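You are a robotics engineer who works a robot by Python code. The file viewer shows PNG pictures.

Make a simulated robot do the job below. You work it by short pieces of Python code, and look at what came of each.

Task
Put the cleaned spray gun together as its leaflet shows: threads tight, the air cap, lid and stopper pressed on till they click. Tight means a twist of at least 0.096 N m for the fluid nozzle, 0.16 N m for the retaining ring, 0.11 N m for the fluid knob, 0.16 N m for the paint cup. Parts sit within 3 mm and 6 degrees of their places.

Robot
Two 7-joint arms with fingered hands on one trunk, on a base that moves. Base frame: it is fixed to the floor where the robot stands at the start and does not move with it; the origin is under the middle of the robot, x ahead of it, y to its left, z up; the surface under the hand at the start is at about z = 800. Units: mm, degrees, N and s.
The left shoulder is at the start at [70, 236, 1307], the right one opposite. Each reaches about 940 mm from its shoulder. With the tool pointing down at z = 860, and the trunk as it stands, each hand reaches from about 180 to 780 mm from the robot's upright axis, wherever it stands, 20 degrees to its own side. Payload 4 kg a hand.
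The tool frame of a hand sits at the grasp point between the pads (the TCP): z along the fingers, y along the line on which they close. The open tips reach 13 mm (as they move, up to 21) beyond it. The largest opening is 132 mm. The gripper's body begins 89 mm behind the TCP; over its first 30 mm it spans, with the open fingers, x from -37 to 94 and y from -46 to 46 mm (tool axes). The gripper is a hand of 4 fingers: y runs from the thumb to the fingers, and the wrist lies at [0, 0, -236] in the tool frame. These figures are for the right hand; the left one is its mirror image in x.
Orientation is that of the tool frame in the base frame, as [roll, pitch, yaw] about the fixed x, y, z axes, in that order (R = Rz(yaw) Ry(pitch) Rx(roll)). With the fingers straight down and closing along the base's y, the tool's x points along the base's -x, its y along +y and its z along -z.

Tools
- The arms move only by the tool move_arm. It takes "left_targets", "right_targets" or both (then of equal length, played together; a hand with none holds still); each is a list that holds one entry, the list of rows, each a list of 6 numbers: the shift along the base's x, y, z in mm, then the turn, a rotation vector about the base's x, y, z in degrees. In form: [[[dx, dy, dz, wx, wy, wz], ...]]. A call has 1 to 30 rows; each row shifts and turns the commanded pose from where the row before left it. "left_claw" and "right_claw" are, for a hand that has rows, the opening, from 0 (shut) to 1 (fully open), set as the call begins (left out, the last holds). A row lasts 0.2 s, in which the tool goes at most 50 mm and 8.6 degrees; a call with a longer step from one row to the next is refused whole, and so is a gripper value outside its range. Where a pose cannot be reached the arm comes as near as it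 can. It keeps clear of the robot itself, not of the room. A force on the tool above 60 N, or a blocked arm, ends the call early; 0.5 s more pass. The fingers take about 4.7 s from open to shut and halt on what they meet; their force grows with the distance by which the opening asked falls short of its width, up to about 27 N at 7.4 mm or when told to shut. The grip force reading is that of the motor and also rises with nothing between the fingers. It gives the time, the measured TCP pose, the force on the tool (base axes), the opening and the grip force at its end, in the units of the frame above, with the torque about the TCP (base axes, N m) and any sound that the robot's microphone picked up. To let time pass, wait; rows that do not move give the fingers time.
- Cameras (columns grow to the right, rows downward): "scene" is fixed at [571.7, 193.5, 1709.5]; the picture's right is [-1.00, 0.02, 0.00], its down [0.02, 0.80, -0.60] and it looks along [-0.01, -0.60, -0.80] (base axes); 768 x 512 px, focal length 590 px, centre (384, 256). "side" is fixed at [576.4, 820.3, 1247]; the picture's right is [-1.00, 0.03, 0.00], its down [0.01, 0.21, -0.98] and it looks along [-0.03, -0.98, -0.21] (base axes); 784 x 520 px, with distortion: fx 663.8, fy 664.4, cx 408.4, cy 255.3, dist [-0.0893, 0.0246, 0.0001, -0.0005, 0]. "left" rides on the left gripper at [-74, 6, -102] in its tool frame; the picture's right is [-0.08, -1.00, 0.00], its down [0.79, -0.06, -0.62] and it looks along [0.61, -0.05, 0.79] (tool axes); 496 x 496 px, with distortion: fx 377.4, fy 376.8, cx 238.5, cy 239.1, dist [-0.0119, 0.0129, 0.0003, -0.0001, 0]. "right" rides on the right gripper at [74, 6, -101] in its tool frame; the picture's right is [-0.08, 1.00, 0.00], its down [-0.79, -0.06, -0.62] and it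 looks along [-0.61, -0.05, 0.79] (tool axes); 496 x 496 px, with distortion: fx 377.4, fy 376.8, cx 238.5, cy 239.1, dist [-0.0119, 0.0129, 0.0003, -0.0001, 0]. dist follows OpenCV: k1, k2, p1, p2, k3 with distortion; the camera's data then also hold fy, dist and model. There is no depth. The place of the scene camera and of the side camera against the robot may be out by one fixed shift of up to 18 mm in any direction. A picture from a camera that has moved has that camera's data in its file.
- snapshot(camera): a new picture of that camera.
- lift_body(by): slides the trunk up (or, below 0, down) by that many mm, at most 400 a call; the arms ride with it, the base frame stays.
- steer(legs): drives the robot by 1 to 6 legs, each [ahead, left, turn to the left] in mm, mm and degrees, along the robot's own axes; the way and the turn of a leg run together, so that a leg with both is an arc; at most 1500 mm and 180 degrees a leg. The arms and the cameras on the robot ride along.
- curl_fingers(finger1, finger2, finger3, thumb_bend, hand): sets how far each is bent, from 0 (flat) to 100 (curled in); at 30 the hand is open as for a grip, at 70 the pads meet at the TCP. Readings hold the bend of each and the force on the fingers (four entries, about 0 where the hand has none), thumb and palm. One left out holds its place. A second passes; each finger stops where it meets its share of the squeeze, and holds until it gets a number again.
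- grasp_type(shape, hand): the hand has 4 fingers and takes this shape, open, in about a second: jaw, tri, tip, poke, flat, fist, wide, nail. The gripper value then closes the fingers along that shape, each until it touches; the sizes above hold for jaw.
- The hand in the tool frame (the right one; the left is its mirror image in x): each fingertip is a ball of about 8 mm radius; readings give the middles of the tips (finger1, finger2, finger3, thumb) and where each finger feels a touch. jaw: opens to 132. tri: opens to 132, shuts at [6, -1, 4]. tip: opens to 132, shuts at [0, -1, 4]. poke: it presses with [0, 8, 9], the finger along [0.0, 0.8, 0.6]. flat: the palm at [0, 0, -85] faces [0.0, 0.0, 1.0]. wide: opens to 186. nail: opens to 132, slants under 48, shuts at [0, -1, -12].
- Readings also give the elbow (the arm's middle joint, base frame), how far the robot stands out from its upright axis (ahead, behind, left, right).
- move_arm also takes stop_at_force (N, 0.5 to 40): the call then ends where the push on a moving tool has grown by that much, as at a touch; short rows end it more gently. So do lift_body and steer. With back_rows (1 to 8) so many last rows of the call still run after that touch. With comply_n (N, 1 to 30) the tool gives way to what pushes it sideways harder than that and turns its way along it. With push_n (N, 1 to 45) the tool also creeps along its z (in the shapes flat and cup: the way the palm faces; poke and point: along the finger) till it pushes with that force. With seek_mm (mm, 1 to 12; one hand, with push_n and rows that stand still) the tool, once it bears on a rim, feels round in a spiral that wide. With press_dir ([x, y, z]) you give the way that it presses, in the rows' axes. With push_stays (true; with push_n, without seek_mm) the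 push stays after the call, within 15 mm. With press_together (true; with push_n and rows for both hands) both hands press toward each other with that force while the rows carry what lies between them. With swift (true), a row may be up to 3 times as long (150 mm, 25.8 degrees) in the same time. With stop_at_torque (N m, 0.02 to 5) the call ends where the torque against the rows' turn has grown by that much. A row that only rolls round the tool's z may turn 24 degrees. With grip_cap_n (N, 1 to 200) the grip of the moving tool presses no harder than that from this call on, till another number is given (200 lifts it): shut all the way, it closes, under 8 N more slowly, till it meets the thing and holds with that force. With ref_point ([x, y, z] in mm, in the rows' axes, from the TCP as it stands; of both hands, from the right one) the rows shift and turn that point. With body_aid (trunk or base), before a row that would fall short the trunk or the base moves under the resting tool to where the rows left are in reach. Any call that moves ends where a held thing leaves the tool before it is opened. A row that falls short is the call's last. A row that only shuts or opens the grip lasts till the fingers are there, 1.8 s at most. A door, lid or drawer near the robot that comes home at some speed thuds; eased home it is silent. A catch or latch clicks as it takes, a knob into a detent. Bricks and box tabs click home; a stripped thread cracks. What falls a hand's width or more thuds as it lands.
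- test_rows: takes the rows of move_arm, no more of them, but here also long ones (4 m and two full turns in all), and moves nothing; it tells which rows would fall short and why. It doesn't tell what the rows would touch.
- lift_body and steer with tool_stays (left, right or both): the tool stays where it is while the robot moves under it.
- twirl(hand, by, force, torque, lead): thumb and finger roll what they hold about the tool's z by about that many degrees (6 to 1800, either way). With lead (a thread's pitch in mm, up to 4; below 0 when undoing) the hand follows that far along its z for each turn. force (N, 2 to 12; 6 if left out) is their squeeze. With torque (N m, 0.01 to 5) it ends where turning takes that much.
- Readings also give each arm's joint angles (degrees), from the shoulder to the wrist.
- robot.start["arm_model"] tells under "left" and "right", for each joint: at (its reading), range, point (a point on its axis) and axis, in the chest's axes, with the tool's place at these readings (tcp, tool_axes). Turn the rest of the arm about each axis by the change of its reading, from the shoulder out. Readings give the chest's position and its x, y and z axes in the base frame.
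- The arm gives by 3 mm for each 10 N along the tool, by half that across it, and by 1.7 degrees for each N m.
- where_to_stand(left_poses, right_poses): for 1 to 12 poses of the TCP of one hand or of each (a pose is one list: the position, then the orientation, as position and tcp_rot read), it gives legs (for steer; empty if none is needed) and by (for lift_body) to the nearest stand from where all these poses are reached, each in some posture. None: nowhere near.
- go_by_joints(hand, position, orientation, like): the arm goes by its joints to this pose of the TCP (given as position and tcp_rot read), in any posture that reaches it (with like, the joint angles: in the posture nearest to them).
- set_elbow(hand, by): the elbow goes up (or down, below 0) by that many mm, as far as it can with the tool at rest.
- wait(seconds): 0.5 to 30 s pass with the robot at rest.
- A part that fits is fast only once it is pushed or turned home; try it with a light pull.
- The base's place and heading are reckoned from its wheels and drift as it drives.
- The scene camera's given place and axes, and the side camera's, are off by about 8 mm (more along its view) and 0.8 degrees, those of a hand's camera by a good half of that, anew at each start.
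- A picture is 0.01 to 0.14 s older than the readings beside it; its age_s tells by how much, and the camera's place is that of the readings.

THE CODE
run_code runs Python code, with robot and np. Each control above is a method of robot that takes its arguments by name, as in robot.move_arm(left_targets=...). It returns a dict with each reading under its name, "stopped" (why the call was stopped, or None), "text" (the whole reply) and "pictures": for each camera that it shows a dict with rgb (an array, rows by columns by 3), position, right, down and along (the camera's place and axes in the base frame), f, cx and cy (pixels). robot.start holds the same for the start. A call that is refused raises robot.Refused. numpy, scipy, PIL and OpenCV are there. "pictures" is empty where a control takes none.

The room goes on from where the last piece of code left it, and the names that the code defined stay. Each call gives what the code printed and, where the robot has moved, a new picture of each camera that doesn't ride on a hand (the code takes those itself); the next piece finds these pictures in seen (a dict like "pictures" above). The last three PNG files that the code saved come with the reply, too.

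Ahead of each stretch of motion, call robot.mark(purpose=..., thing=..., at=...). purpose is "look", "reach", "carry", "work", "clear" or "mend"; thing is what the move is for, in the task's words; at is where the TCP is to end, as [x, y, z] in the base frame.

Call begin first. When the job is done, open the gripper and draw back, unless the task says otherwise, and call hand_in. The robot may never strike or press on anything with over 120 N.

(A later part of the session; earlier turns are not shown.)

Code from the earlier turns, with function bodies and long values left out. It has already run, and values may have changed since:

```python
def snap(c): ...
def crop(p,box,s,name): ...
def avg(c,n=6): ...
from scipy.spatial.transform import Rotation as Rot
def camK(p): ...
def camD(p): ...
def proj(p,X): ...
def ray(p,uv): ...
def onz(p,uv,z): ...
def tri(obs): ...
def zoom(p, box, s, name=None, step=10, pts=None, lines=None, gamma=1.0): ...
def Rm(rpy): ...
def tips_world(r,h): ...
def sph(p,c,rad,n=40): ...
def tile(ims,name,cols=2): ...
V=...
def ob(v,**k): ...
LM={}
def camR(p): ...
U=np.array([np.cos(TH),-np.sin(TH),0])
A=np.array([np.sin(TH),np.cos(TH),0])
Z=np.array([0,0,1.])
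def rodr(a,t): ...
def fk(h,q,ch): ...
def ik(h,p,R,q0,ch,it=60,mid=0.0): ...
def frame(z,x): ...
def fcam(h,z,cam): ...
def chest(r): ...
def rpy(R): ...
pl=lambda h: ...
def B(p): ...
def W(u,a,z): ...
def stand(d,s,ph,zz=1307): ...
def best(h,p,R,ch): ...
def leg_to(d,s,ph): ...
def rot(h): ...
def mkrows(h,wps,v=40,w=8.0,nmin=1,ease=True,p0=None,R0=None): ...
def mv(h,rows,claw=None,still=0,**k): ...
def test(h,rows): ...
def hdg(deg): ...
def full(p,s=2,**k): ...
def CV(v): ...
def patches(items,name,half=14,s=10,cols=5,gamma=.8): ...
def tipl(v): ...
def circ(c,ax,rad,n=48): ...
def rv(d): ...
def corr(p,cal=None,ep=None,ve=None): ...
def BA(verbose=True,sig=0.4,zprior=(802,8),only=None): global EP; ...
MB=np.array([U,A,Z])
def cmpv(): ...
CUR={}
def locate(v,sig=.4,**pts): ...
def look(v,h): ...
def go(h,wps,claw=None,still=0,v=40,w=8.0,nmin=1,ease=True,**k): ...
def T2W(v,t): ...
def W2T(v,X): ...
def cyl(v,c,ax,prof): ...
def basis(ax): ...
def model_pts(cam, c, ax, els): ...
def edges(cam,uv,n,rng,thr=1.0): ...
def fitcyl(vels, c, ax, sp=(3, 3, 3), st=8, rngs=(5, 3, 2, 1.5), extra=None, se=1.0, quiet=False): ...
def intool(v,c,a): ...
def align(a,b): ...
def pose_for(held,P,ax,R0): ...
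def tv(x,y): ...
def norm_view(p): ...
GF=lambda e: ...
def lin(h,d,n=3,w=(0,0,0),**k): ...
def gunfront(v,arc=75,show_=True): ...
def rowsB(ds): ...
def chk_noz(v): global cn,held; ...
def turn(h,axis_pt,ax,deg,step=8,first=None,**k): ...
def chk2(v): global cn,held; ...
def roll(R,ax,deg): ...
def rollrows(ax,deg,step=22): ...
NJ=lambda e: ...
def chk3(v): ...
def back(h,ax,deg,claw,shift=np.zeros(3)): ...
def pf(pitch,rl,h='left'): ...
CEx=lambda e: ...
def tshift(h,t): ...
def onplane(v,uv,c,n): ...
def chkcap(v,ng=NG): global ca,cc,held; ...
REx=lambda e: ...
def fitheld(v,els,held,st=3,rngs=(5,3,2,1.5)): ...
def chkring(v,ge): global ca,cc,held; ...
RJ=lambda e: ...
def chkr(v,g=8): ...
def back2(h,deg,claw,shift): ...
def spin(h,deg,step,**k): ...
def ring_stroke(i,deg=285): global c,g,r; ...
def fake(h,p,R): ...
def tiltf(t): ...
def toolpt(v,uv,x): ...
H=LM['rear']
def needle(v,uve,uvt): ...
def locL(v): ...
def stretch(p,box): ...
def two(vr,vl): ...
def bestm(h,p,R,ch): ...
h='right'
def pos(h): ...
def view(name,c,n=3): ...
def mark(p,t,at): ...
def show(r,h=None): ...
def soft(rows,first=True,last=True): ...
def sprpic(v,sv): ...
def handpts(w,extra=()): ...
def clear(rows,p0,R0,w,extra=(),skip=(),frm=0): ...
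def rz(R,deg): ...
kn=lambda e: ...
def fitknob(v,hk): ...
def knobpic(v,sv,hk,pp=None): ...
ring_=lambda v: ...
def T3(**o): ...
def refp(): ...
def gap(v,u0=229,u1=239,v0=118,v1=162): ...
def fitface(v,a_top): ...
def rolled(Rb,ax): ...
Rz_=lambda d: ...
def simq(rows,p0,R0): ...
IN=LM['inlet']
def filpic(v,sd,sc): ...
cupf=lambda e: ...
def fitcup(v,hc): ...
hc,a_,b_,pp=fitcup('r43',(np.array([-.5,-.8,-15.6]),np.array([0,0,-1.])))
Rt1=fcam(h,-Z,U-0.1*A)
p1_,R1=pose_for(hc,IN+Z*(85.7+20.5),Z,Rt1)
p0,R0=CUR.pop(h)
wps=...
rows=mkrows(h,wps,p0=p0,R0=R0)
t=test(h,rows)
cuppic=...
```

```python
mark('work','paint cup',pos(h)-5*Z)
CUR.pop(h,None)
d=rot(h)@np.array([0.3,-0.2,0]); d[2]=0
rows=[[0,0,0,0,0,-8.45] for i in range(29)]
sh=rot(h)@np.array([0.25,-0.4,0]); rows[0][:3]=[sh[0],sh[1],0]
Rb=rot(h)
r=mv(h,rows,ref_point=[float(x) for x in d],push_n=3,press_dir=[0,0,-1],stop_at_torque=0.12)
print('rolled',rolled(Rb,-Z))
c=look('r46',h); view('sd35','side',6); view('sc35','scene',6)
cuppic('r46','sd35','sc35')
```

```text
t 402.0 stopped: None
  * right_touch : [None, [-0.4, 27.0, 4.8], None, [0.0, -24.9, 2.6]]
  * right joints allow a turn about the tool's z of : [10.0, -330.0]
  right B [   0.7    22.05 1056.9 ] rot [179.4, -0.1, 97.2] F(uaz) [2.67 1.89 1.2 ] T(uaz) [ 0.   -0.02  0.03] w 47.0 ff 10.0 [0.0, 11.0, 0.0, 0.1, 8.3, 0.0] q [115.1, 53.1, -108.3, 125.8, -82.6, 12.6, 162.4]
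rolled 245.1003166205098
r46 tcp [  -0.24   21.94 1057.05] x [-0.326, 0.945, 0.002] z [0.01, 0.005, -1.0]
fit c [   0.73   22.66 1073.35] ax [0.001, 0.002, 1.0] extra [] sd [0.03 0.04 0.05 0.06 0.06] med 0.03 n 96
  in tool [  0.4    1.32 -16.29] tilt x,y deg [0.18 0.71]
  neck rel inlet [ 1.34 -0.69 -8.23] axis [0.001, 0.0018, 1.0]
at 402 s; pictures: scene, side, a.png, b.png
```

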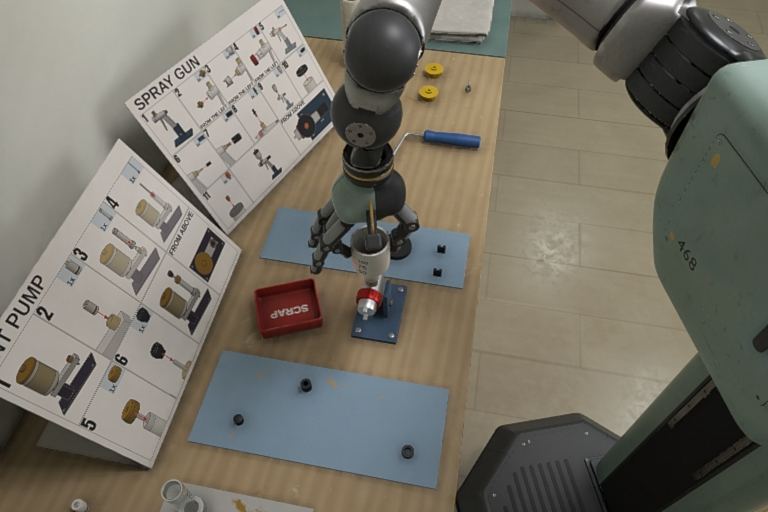

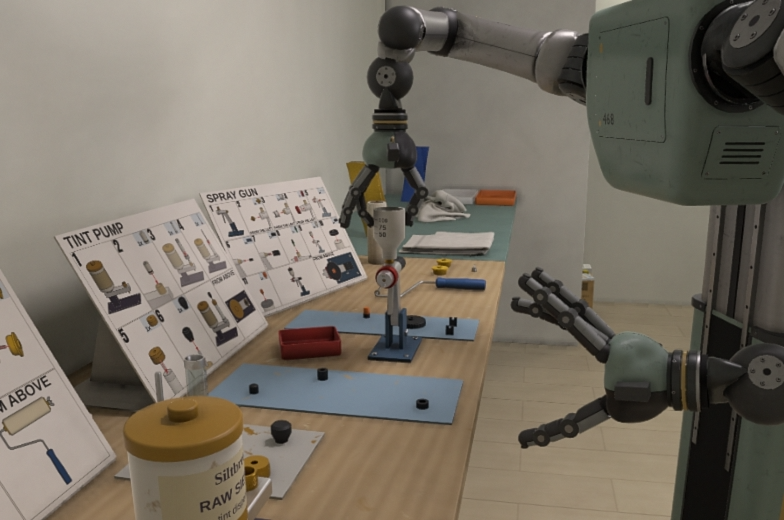

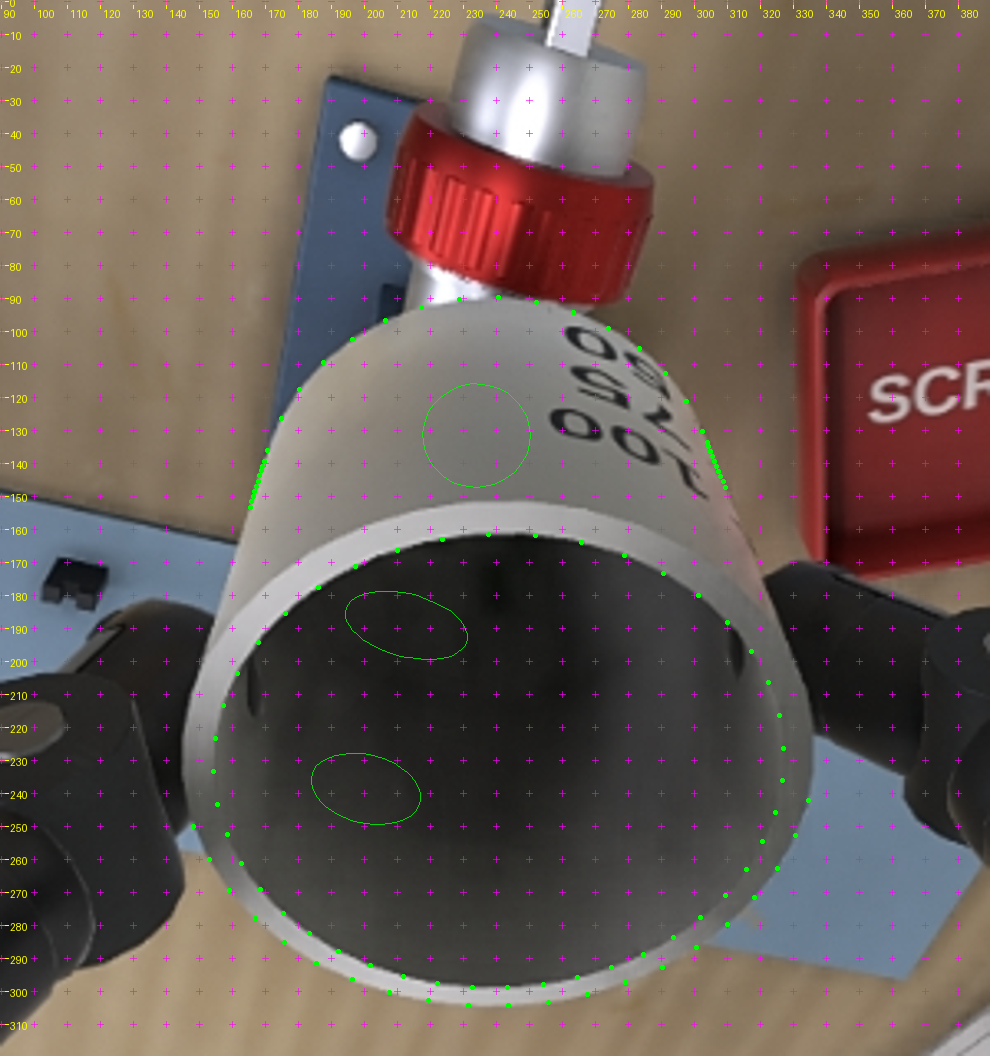

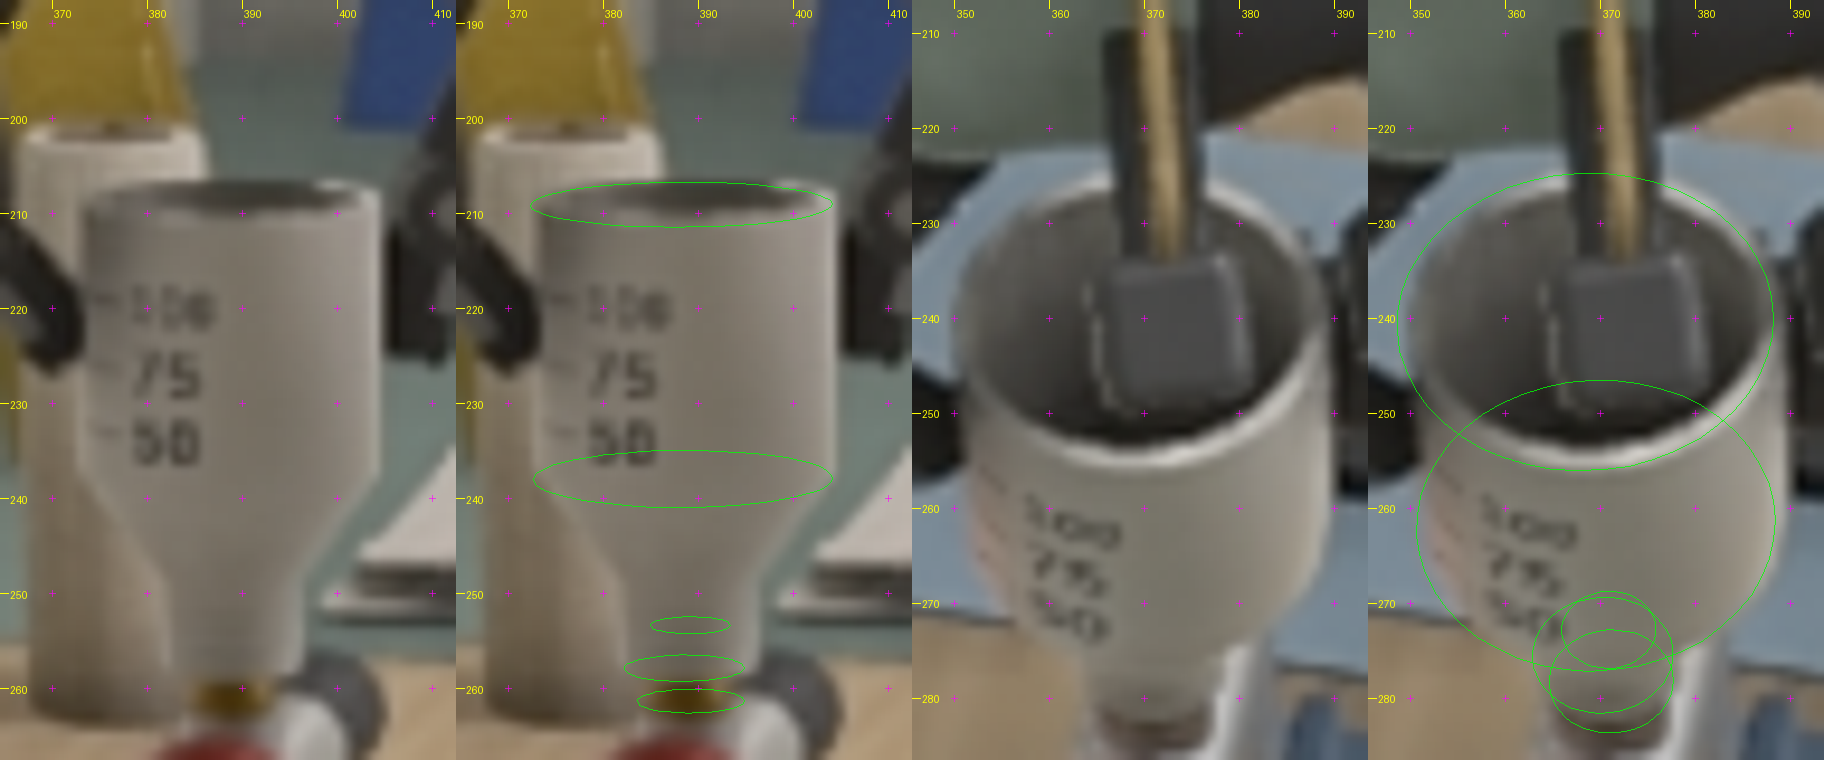

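```python
Rt=CV('r46')['Rt']; wv=Rot.from_matrix(align(Rt[:,2],-Rt@hc[1])).as_rotvec(degrees=True)
sh=Rt@np.array([0.25,0.7,0]); sh[2]=-0.3
CUR.pop(h,None)
r=mv(h,[[0]*6,list(sh)+list(wv)]+rollrows(-Z,-305),claw=64/132,still=1)
c=look('r47',h)
hc,a_,b_,pp=fitcup('r47',(np.array([0,0,-16.3]),np.array([0,0,-1.])))
zoom(V['r47'],(90,0,390,320),3,'a.png',pts=pp)
```

```text
t 407.8 stopped: None
  * right joints allow a turn about the tool's z of : [310.0, -30.0]
  right B [   0.18   23.57 1055.3 ] rot [-179.7, 0.1, 42.1] F(uaz) [-0.75  0.66 -1.1 ] T(uaz) [ 0.03  0.03 -0.01] w 64.2 ff 0.1 [0.0, 0.0, 0.0, 0.0, 0.1, 0.0] q [131.5, 46.6, -130.5, 126.1, -67.3, 17.5, -140.9]
r47 tcp [  -0.14   23.45 1055.19] x [0.588, 0.809, -0.002] z [-0.005, 0.001, -1.0]
fit c [   0.01   22.83 1073.12] ax [0.001, 0.0, 1.0] extra [] sd [0.04 0.03 0.05 0.06 0.05] med 0.03 n 100
  in tool [ -0.45   0.41 -17.93] tilt x,y deg [-0.08 -0.22]
  neck rel inlet [ 0.65 -0.38 -8.45] axis [0.0008, 0.0001, 1.0]
at 408 s; pictures: scene, side, a.png
```

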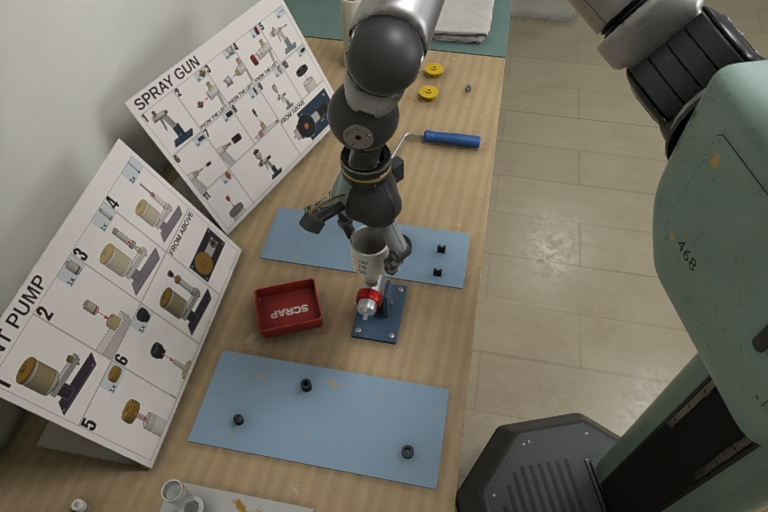

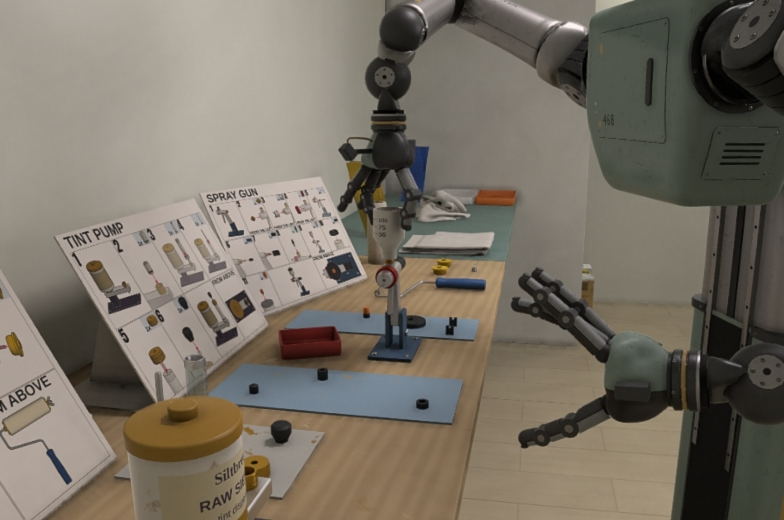

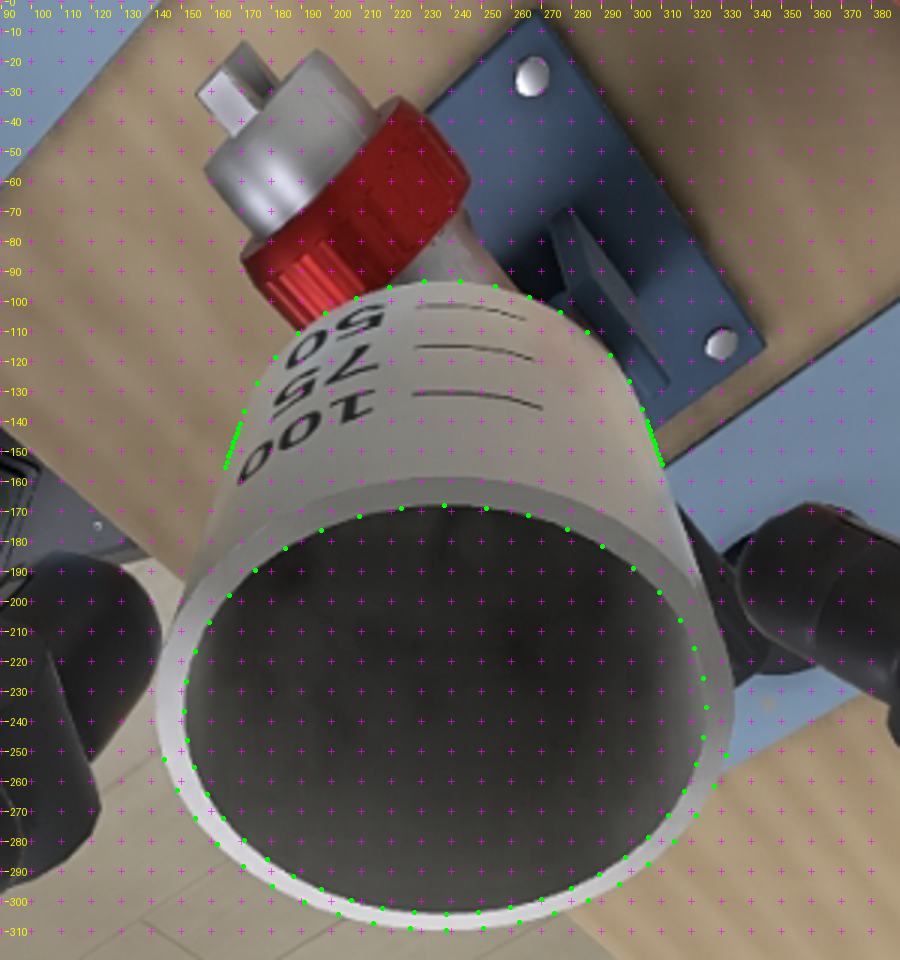

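```python
CUR.pop(h,None)
sh=rot(h)@np.array([-0.35,0.3,0]); sh[2]=0
r=mv(h,[list(sh)+[0,0,0]],claw=0,still=2,grip_cap_n=8)
tot=245
r=spin(h,300,12,stop_at_torque=0.13); tot+=300
c=look('r48',h); hc,a_,b_,pp=fitcup('r48',hc)
if not r['stopped']:
    r=back2(h,305,63/132,-0.8*Z)
    r=mv(h,[[0]*6],claw=0,still=2,grip_cap_n=8)
    r=spin(h,305,12,stop_at_torque=0.13); tot+=305
c=look('r49',h); view('sd36','side',6); view('sc36','scene',6)
cuppic('r49','sd36','sc36')
```

```text
t 409.9 stopped: None
  * right_mean force : [-0.19, 0.41, 0.2]
  * right_touch : [None, [1.0, 26.1, 5.2], None, [-0.6, -26.6, 2.4]]
  * right joints allow a turn about the tool's z of : [310.0, -30.0]
  right B [  -0.59   21.37 1054.5 ] rot [-179.8, 0.1, 42.1] F(uaz) [-1.49 -0.21  0.1 ] T(uaz) [-0.01 -0.   -0.03] w 48.1 ff 7.9 [0.0, 6.5, 0.2, 0.1, 7.1, 0.0] q [131.5, 46.7, -130.6, 126.1, -67.3, 17.3, -141.0]
   meanF(uaz) [-0.27  0.36  0.2 ]
t 415.3 stopped: None
  * right_touch : [None, [-0.8, 26.2, 5.8], None, [0.2, -26.1, 3.0]]
  * right joints allow a turn about the tool's z of : [10.0, -330.0]
  right B [  -0.94   21.09 1053.6 ] rot [-179.8, -0.2, 102.2] F(uaz) [-0.02  2.04 -0.3 ] T(uaz) [ 0.02 -0.03  0.01] w 48.1 ff 8.2 [0.1, 7.3, 0.0, 0.1, 6.8, 0.0] q [122.5, 50.7, -118.9, 125.6, -75.8, 14.8, 157.6]
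r48 tcp [  -0.74   21.5  1053.74] x [-0.408, 0.913, 0.004] z [-0.005, 0.002, -1.0]
fit c [  -0.     22.06 1071.98] ax [0.001, 0.001, 1.0] extra [] sd [0.03 0.04 0.05 0.06 0.06] med 0.02 n 100
  in tool [  0.29   0.84 -18.24] tilt x,y deg [ 0.27 -0.12]
  neck rel inlet [ 0.64 -1.22 -9.6 ] axis [0.0008, 0.001, 1.0]
t 420.2 stopped: None
  * right joints allow a turn about the tool's z of : [320.0, -20.0]
  right B [  -1.09   20.86 1053.5 ] rot [-179.5, 0.1, 47.4] F(uaz) [ 1.08 -0.28 -0.5 ] T(uaz) [-0.03 -0.02  0.03] w 62.4 ff 0.0 [0.0, 0.0, 0.0, 0.1, 0.0, 0.0] q [130.1, 47.7, -128.9, 126.0, -68.6, 17.1, -146.6]
t 422.1 stopped: None
  * right_mean force : [-0.03, -0.18, -0.11]
  * right_touch : [None, [1.2, 26.3, 5.1], None, [-1.7, -26.8, 3.3]]
  * right joints allow a turn about the tool's z of : [320.0, -20.0]
  right B [  -1.17   20.74 1053.7 ] rot [-179.5, 0.2, 47.2] F(uaz) [-0.4  -1.51 -0.8 ] T(uaz) [-0.01  0.02 -0.04] w 48.5 ff 7.6 [0.1, 7.4, 0.1, 0.0, 7.0, 0.0] q [130.1, 47.5, -128.9, 125.9, -68.7, 17.1, -146.4]
   meanF(uaz) [ 0.01 -0.18 -0.11]
t 427.8 stopped: None
  * right_touch : [None, [-0.1, 27.0, 5.3], None, [-0.9, -26.2, 3.6]]
  * right joints allow a turn about the tool's z of : [10.0, -330.0]
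  right B [  -0.22   22.06 1053.  ] rot [-179.8, -0.5, 102.2] F(uaz) [0.87 1.71 0.  ] T(uaz) [0.02 0.01 0.02] w 47.7 ff 7.8 [0.0, 7.3, 0.1, 0.1, 6.2, 0.0] q [123.8, 50.3, -120.6, 125.5, -74.4, 15.2, 157.7]
r49 tcp [  -0.15   22.66 1053.41] x [-0.408, 0.913, 0.008] z [-0.007, 0.006, -1.0]
fit c [   0.55   22.55 1071.08] ax [0.002, 0.001, 1.0] extra [] sd [0.03 0.04 0.05 0.06 0.06] med 0.02 n 98
  in tool [ -0.23   0.52 -17.68] tilt x,y deg [ 0.51 -0.11]
  neck rel inlet [  1.11  -0.75 -10.5 ] axis [0.0016, 0.0012, 1.0]
at 428 s; pictures: scene, side, a.png, b.png
```

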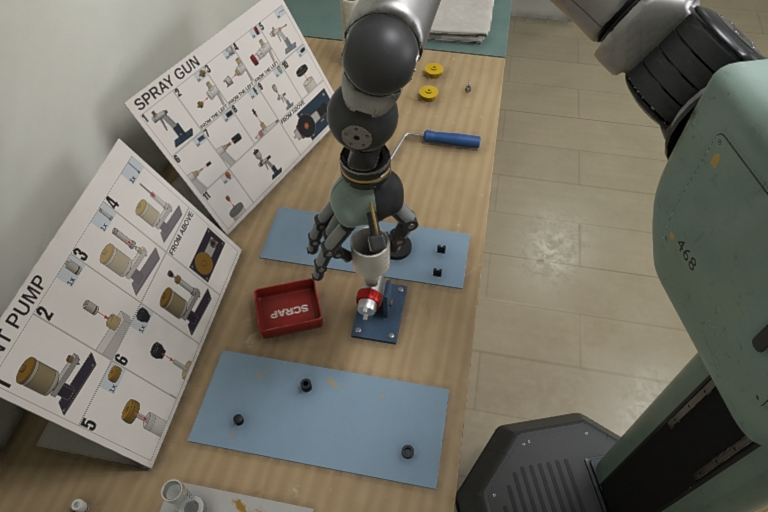

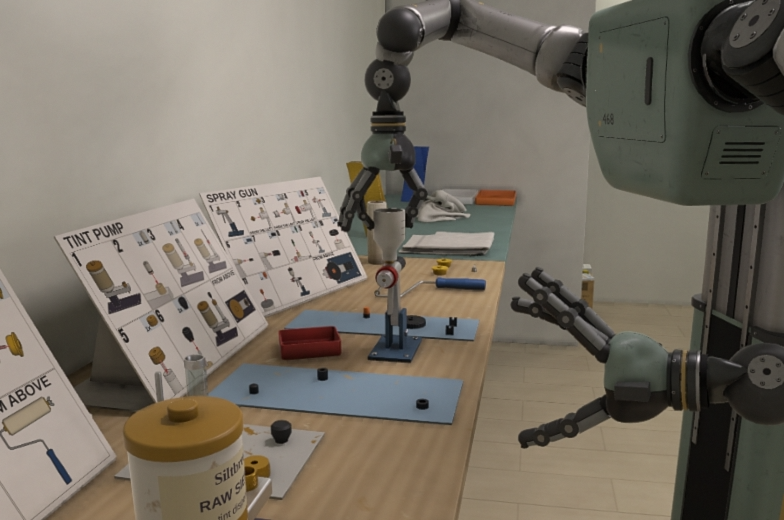

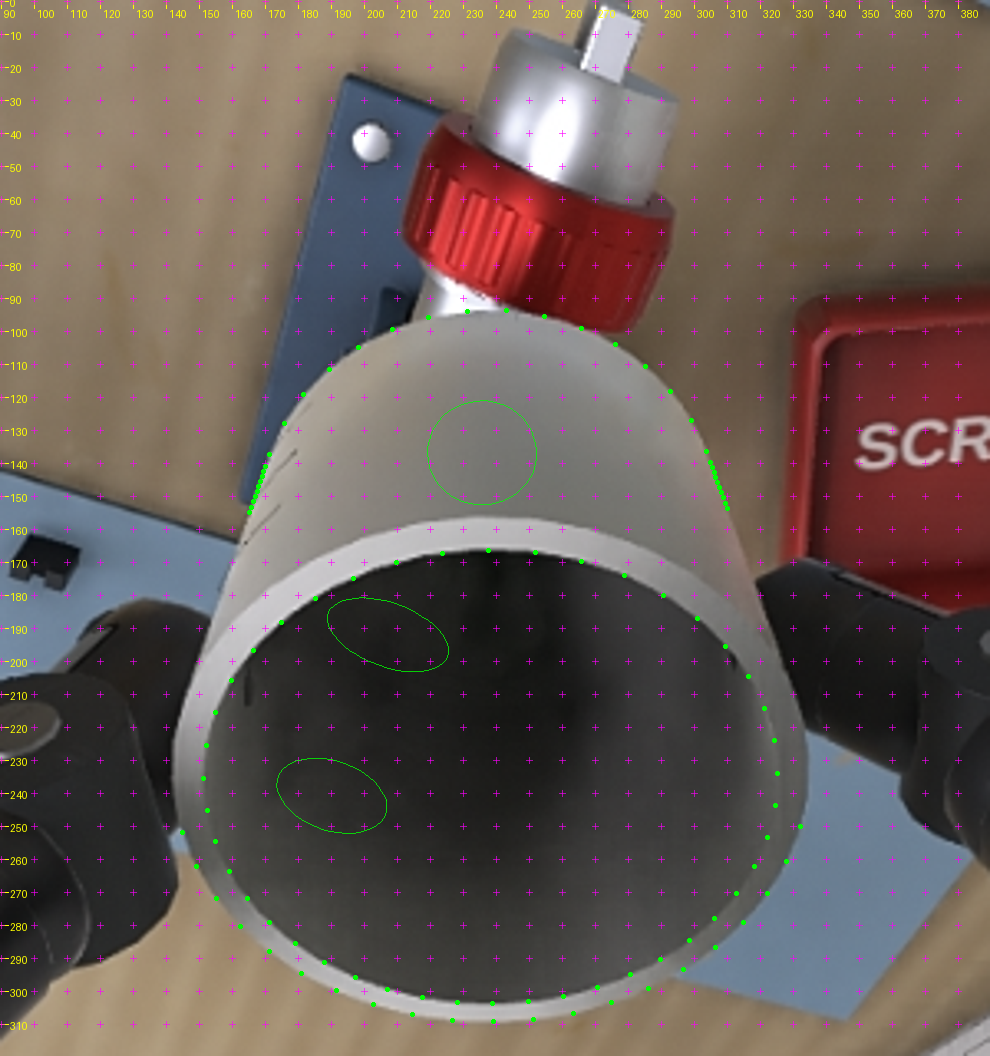

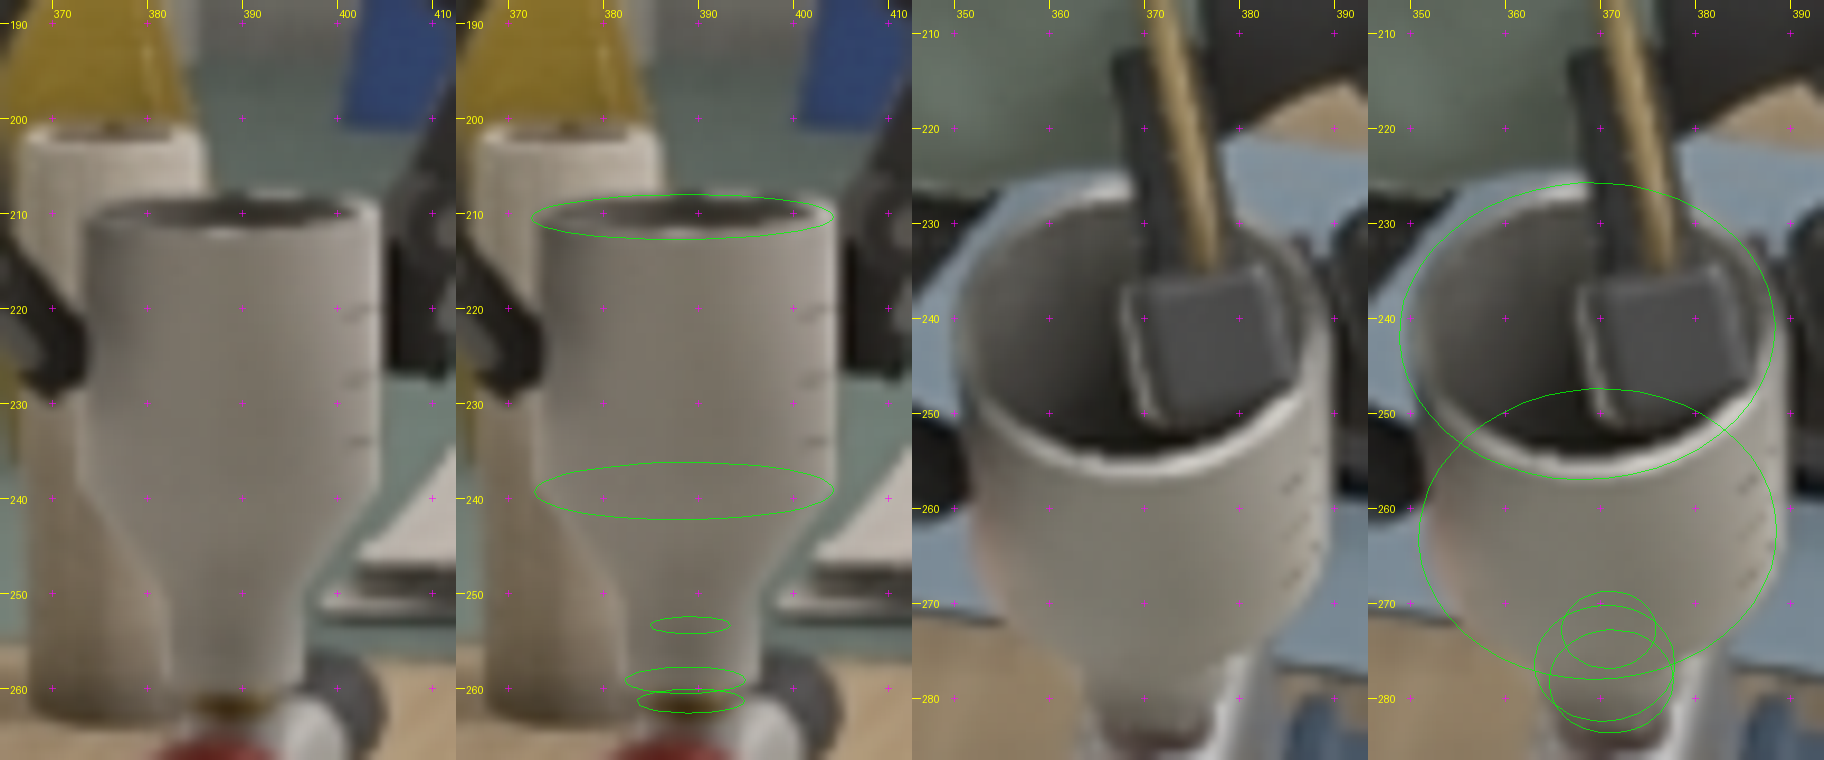

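```python
r=back2(h,305,63/132,-0.8*Z+0.3*A)
r=mv(h,[[0]*6],claw=0,still=2,grip_cap_n=8)
Rb=rot(h); ax_=rot(h)[:,2]
steps=[12]*16+[9]*2+[6]*12
r=mv(h,[[0,0,0]+list(ax_*s_) for s_ in steps],stop_at_torque=0.14)
print('rolled',rolled(Rb,-Z))
c=look('r50',h); view('sd37','side',6); view('sc37','scene',6)
cuppic('r50','sd37','sc37')
```

```text
t 432.7 stopped: None
  * right joints allow a turn about the tool's z of : [320.0, -20.0]
  right B [  -1.07   23.21 1053.4 ] rot [-179.4, -0.1, 47.4] F(uaz) [-0.24  0.15  0.2 ] T(uaz) [-0.02  0.03  0.01] w 62.5 ff 0.0 [0.1, 0.0, 0.0, 0.0, 0.0, 0.0] q [130.4, 47.3, -129.8, 126.1, -67.6, 16.8, -146.2]
t 434.6 stopped: None
  * right_mean force : [0.11, -0.08, 0.03]
  * right_touch : [None, [1.3, 26.7, 5.9], None, [-0.6, -26.5, 3.7]]
  * right joints allow a turn about the tool's z of : [320.0, -20.0]
  right B [   0.8    22.07 1052.1 ] rot [-179.3, -0.1, 47.0] F(uaz) [ 0.92 -0.01  0.1 ] T(uaz) [ 0.    0.   -0.02] w 48.8 ff 8.4 [0.0, 7.6, 0.0, 0.0, 7.1, 0.0] q [130.3, 47.2, -129.9, 126.1, -67.6, 16.7, -145.9]
   meanF(uaz) [ 0.12 -0.06  0.03]
t 439.6 stopped: stopped in row 22 (right hand): the torque grew by the amount asked; the commanded pose is now the measured one
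  * right_touch : [None, [0.0, 27.3, 4.7], None, [0.1, -26.0, 3.0]]
  * right joints allow a turn about the tool's z of : [90.0, -250.0]
  * stopped in row 22 (right hand) : the torque grew by the amount asked; the commanded pose is now the measured one
  right B [   0.67   21.74 1052.5 ] rot [179.6, -0.5, 179.3] F(uaz) [-1.2   0.87 -0.5 ] T(uaz) [0.01 0.   0.03] w 48.1 ff 7.9 [0.0, 7.5, 0.0, 0.0, 6.4, 0.0] q [124.2, 50.1, -121.3, 125.5, -74.0, 15.5, 80.6]
rolled 227.70064547354997
r50 tcp [  -1.     21.46 1052.56] x [-0.981, -0.194, 0.009] z [-0.011, 0.005, -1.0]
fit c [   0.59   22.59 1069.68] ax [-0.001, 0.001, 1.0] extra [] sd [0.04 0.03 0.05 0.06 0.06] med 0.01 n 98
  in tool [ -1.62   0.92 -17.13] tilt x,y deg [0.61 0.47]
  neck rel inlet [  1.42  -0.7  -11.89] axis [-0.0015, 0.0011, 1.0]
at 440 s; pictures: scene, side, a.png, b.png
```

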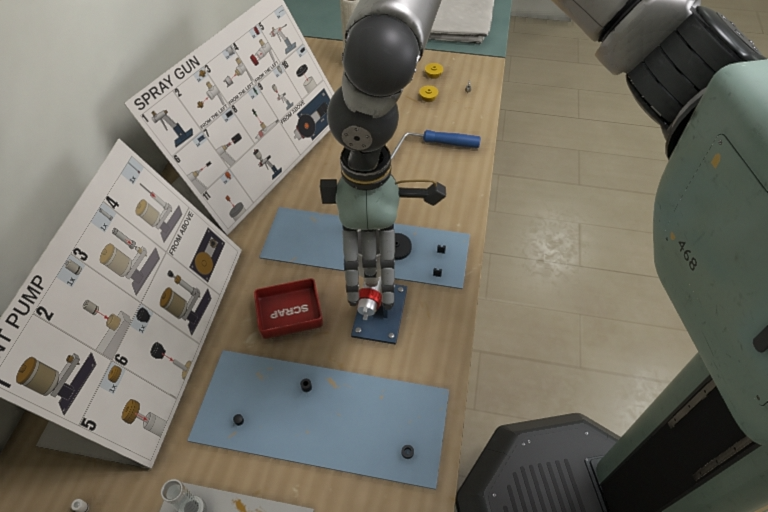

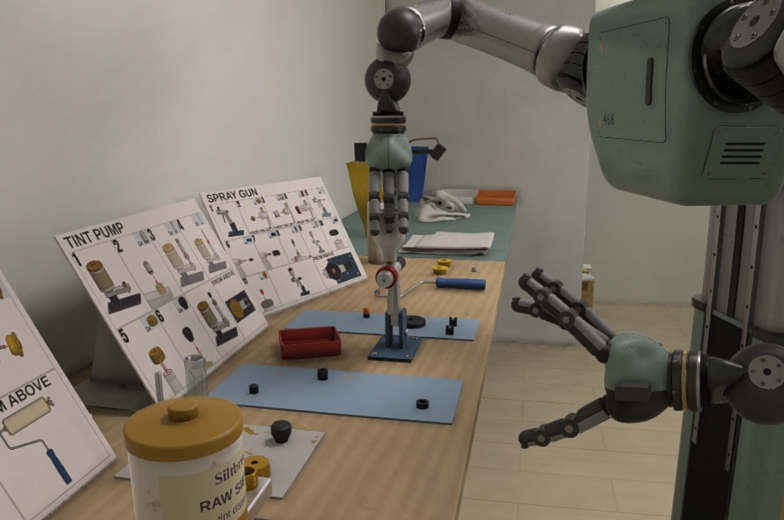

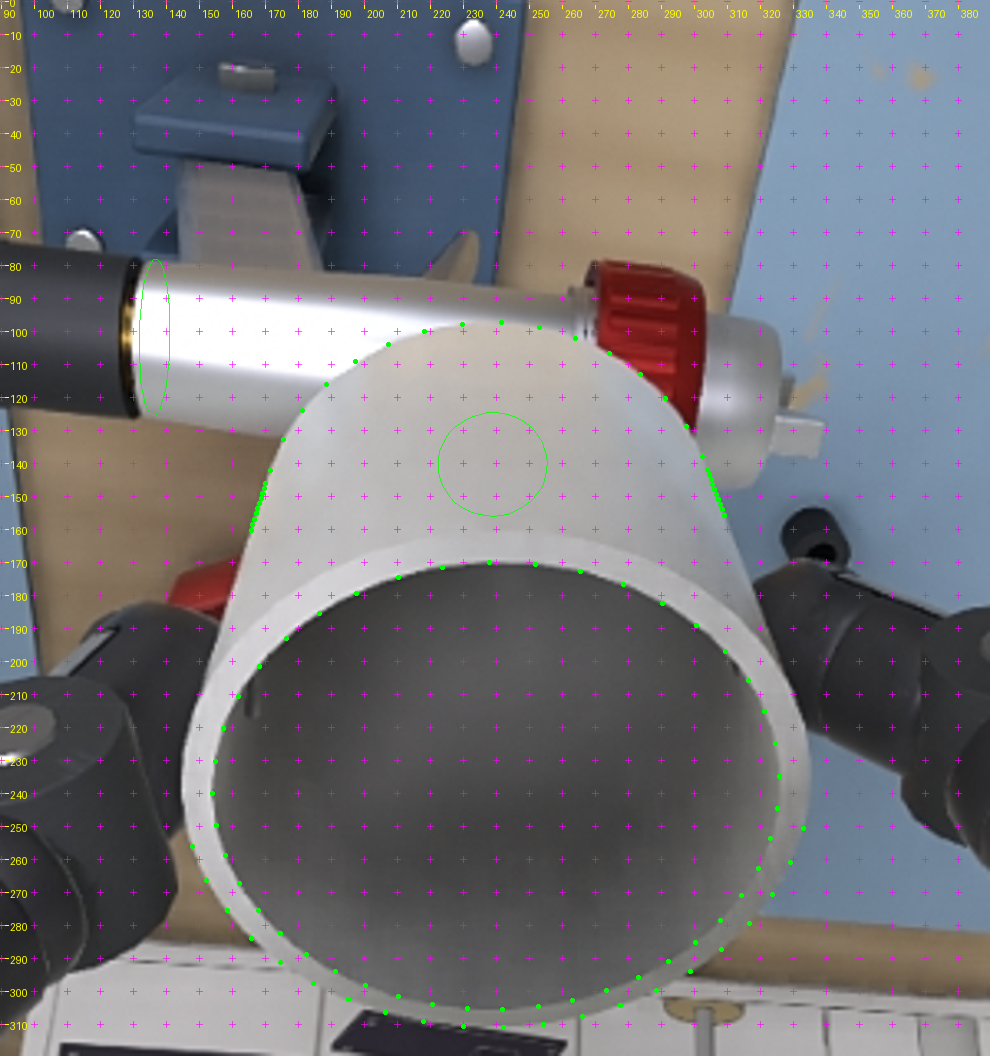

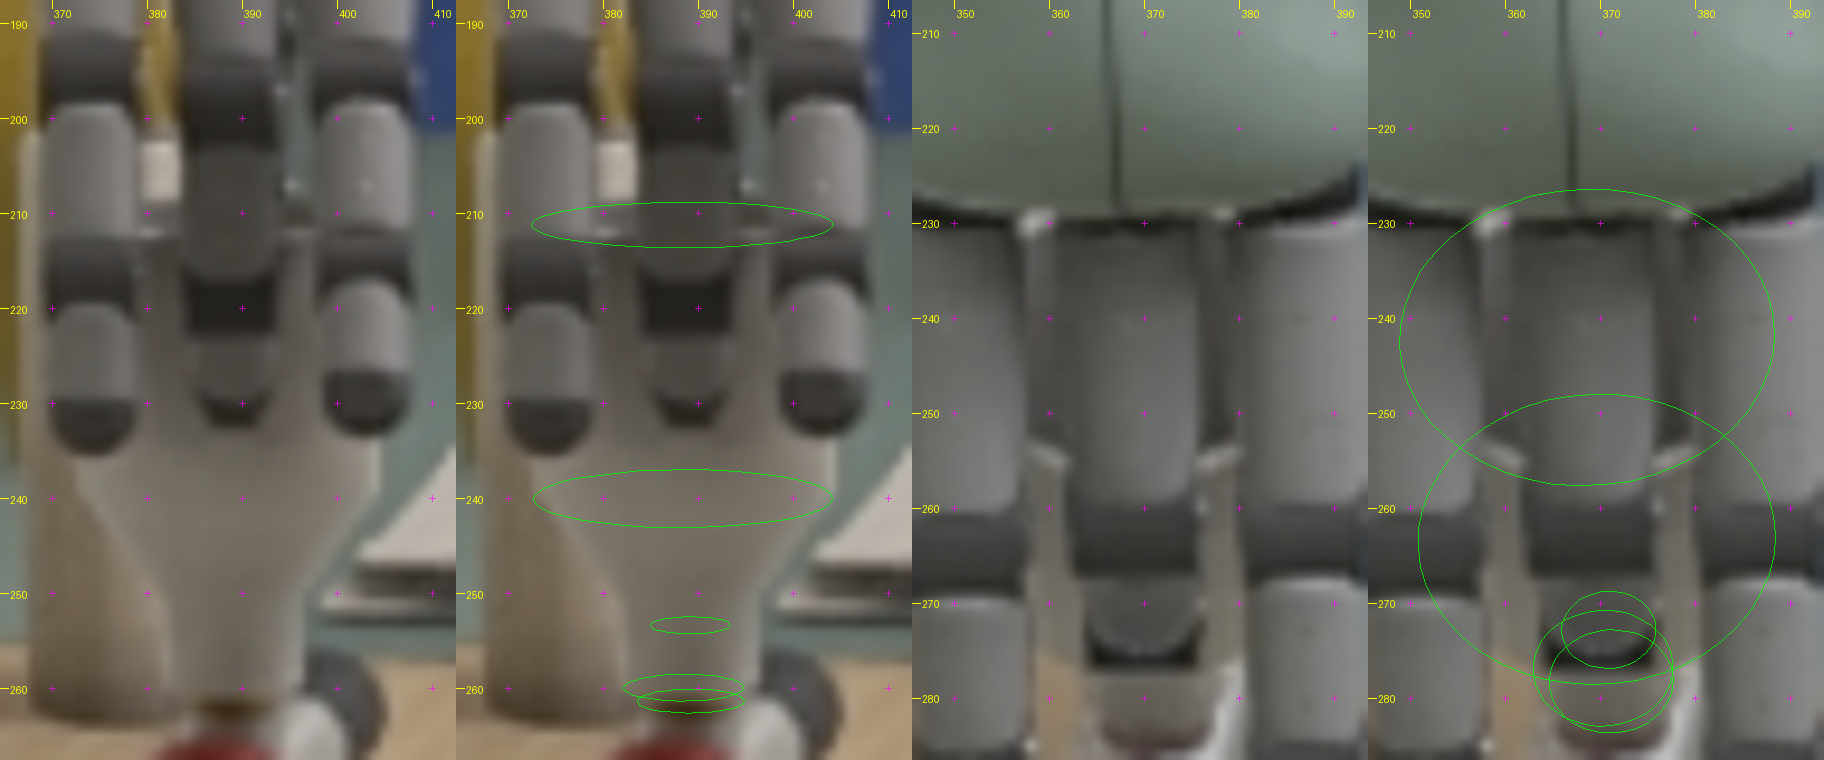

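```python
CUR.pop(h,None)
d=rot(h)@np.array([-1.3,0.5,0]); d[2]=0
r=mv(h,[[0]*6]+[[0,0,0,0,0,-1.0]]*6,claw=0,still=2,grip_cap_n=12,ref_point=[float(x) for x in d])
r=show(robot.wait(seconds=0.5),h)
```

```text
t 441.4 stopped: None
  * right_mean force : [0.17, 1.16, -0.1]
  * right_touch : [None, [1.1, 26.0, 5.3], None, [0.1, -26.2, 3.0]]
  * right joints allow a turn about the tool's z of : [80.0, -260.0]
  right B [   0.6    22.03 1052.4 ] rot [179.8, -0.5, 173.9] F(uaz) [ 0.43  1.83 -0.1 ] T(uaz) [0.01 0.   0.28] w 47.6 ff 11.8 [0.1, 11.8, 0.0, 0.1, 10.8, 0.0] q [123.8, 50.1, -120.8, 125.5, -74.5, 15.3, 86.1]
   meanF(uaz) [-0.07  1.17 -0.1 ]
t 441.9 stopped: None
  * right_mean force : [0.1, 1.5, -0.35]
  * right_touch : [None, [0.2, 26.7, 4.9], None, [1.0, -25.8, 2.9]]
  right B [   0.62   21.93 1052.4 ] rot [179.8, -0.5, 173.9] F(uaz) [-0.75  0.66 -0.1 ] T(uaz) [0.02 0.01 0.19] w 47.6 ff 11.3 [0.0, 11.8, 0.1, 0.1, 10.8, 0.0] q [123.8, 50.1, -120.8, 125.5, -74.4, 15.3, 86.1]
   meanF(uaz) [-0.21  1.49 -0.35]
at 442 s; pictures: scene, side
```

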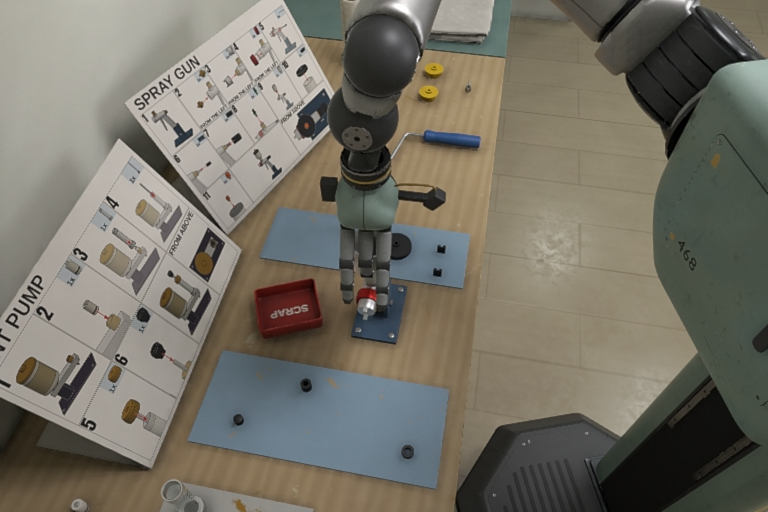

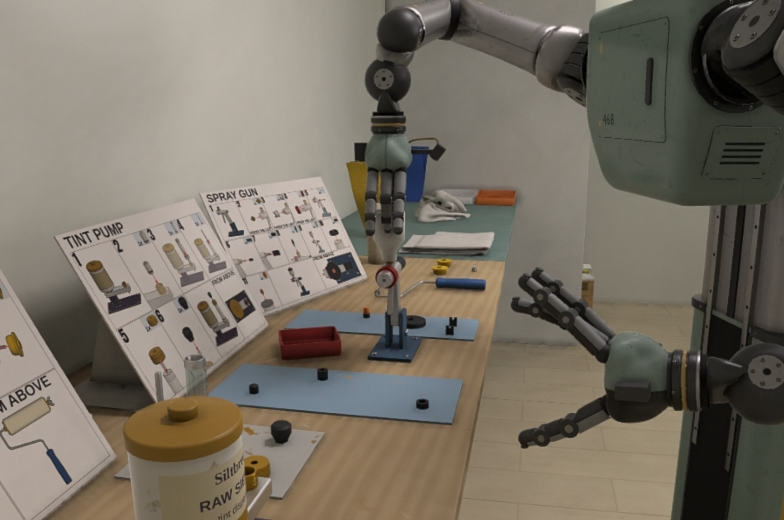

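```python
r=mv(h,[[0,0,0,0,0,-0.75]]*2,still=2,ref_point=[float(x) for x in d]); ts=[r['right_ft_torque'][2]]
r=show(robot.wait(seconds=0.5),h); ts.append(r['right_ft_torque'][2]); print(ts)
LD=LM['lid']; ST=LM['stop']
for nm,Pq in (('lid',LD),('stop',ST)):
    cand=[]
    for v in V:
        try:
            c_=CV(v); uv=proj(c_,Pq[None])[0]; dd=Pq-c_['position']
            Hh,Ww=V[v]['rgb'].shape[:2]
            if 10<uv[0]<Ww-10 and 10<uv[1]<Hh-10 and dd@c_['_R'][2]>0: cand.append((float(round(np.linalg.norm(dd)/V[v]['f'],2)),v,round(np.degrees(np.arcsin(-dd[2]/np.linalg.norm(dd)))),uv.round().tolist()))
        except Exception as e: pass
    print(nm,sorted(cand)[:16])
```

```text
t 442.8 stopped: None
  * right_mean force : [0.28, 0.9, 1.1]
  * right_touch : [None, [-0.1, 27.2, 4.7], None, [-0.4, -26.1, 3.5]]
  * right joints allow a turn about the tool's z of : [80.0, -260.0]
  right B [   0.62   21.93 1052.2 ] rot [179.4, -0.7, 172.2] F(uaz) [-0.07  1.31  0.8 ] T(uaz) [-0.07  0.07  0.28] w 47.6 ff 12.2 [0.0, 12.1, 0.0, 0.2, 11.0, 0.1] q [123.6, 50.5, -120.6, 125.4, -74.4, 15.4, 87.5]
   meanF(uaz) [0.09 0.94 1.1 ]
t 443.3 stopped: None
  * right_mean force : [0.3, 0.9, 1.31]
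  * right_touch : [None, [-0.1, 26.9, 5.0], None, [0.1, -26.1, 2.5]]
  right B [   0.62   21.93 1052.2 ] rot [179.5, -0.7, 172.2] F(uaz) [0.07 1.14 0.4 ] T(uaz) [-0.06 -0.01  0.22] w 47.6 ff 12.0 [0.0, 12.1, 0.1, 0.0, 11.1, 0.0] q [123.7, 50.4, -120.6, 125.4, -74.4, 15.4, 87.5]
   meanF(uaz) [0.11 0.94 1.31]
[0.28, 0.22]
lid [(0.48, 'r4', 19, [37.0, 253.0]), (0.48, 'r5', 19, [39.0, 254.0]), (0.5, 'r6', 25, [48.0, 210.0]), (0.54, 'r3', 25, [61.0, 210.0]), (0.72, 'r2', 42, [120.0, 98.0]), (0.95, 'l47', 24, [66.0, 63.0]), (0.96, 'l23', 22, [92.0, 12.0]), (0.97, 'l11', 23, [431.0, 80.0]), (0.97, 'l15', 24, [413.0, 64.0]), (0.97, 'l16', 24, [412.0, 66.0]), (0.97, 'l20', 23, [407.0, 66.0]), (0.97, 'l21', 22, [445.0, 73.0]), (0.98, 'l18', 26, [89.0, 95.0]), (0.98, 'l19', 24, [407.0, 66.0]), (1.0, 'l10', 22, [428.0, 79.0]), (1.0, 'l13', 27, [131.0, 150.0])]
stop [(0.27, 'l36', 61, [65.0, 104.0]), (0.27, 'l37', 62, [77.0, 103.0]), (0.38, 'l35', 70, [123.0, 66.0]), (0.42, 'l38', 72, [133.0, 56.0]), (1.05, 'l22', 12, [480.0, 18.0]), (1.06, 'l43', 27, [47.0, 61.0]), (1.06, 'l46', 27, [50.0, 66.0]), (1.07, 'l13', 25, [71.0, 37.0]), (1.07, 'l14', 25, [69.0, 35.0]), (1.07, 'l31', 12, [435.0, 14.0]), (1.07, 'l32', 12, [435.0, 14.0]), (1.07, 'l33', 12, [436.0, 15.0]), (1.07, 'l45', 27, [48.0, 65.0]), (1.08, 'l24', 27, [76.0, 35.0]), (1.11, 'l16', 20, [361.0, 164.0]), (1.11, 'l21', 18, [387.0, 172.0])]
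at 443 s; pictures: scene, side
```

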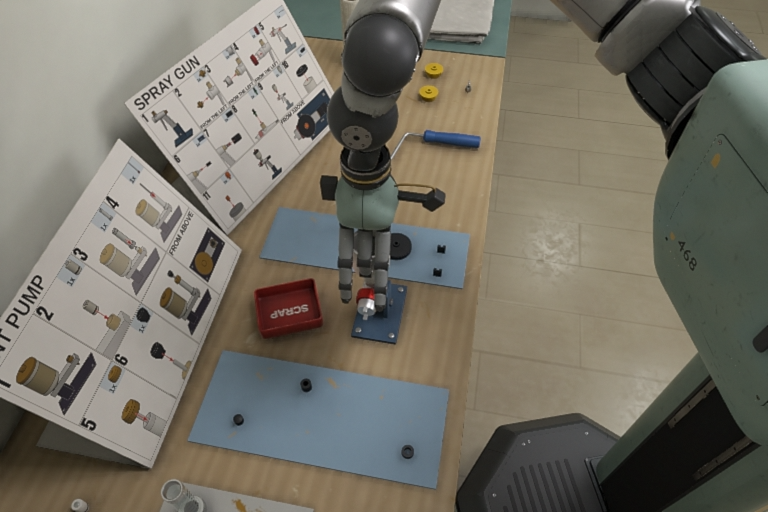

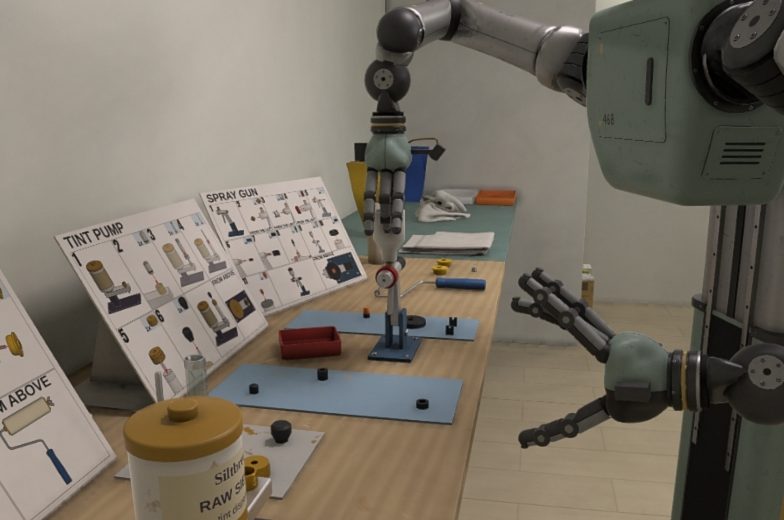

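```python
ims=[]
lp=[(0,7),(-3,28),(-15.4,28)]
for v in ['r3','r2','sd20']:
    uv=proj(CV(v),(LD-7*Z)[None])[0]; s_=np.linalg.norm(LD-CV(v)['position'])/V[v]['f']; hw=42/s_
    for L_ in (None,cyl(v,LD,Z,lp)):
        ims.append(zoom(V[v],(uv[0]-hw,uv[1]-hw*.65,uv[0]+hw,uv[1]+hw*.65),380/hw,lines=L_,gamma=.5))
tile(ims,'a.png',cols=2)
ims=[]
sp_=[(0,6.5),(-10,6.5),(-21.2,7)]
for v in ['l36','l35','l13','sd20']:
    uv=proj(CV(v),(ST-10*Z)[None])[0]; s_=np.linalg.norm(ST-CV(v)['position'])/V[v]['f']; hw=20/s_
    for L_ in (None,cyl(v,ST,Z,sp_)):
        ims.append(zoom(V[v],(uv[0]-hw,uv[1]-hw,uv[0]+hw,uv[1]+hw),220/hw,lines=L_,gamma=.6))
tile(ims,'b.png',cols=4)
```

```text
at 443 s; pictures: a.png, b.png
```

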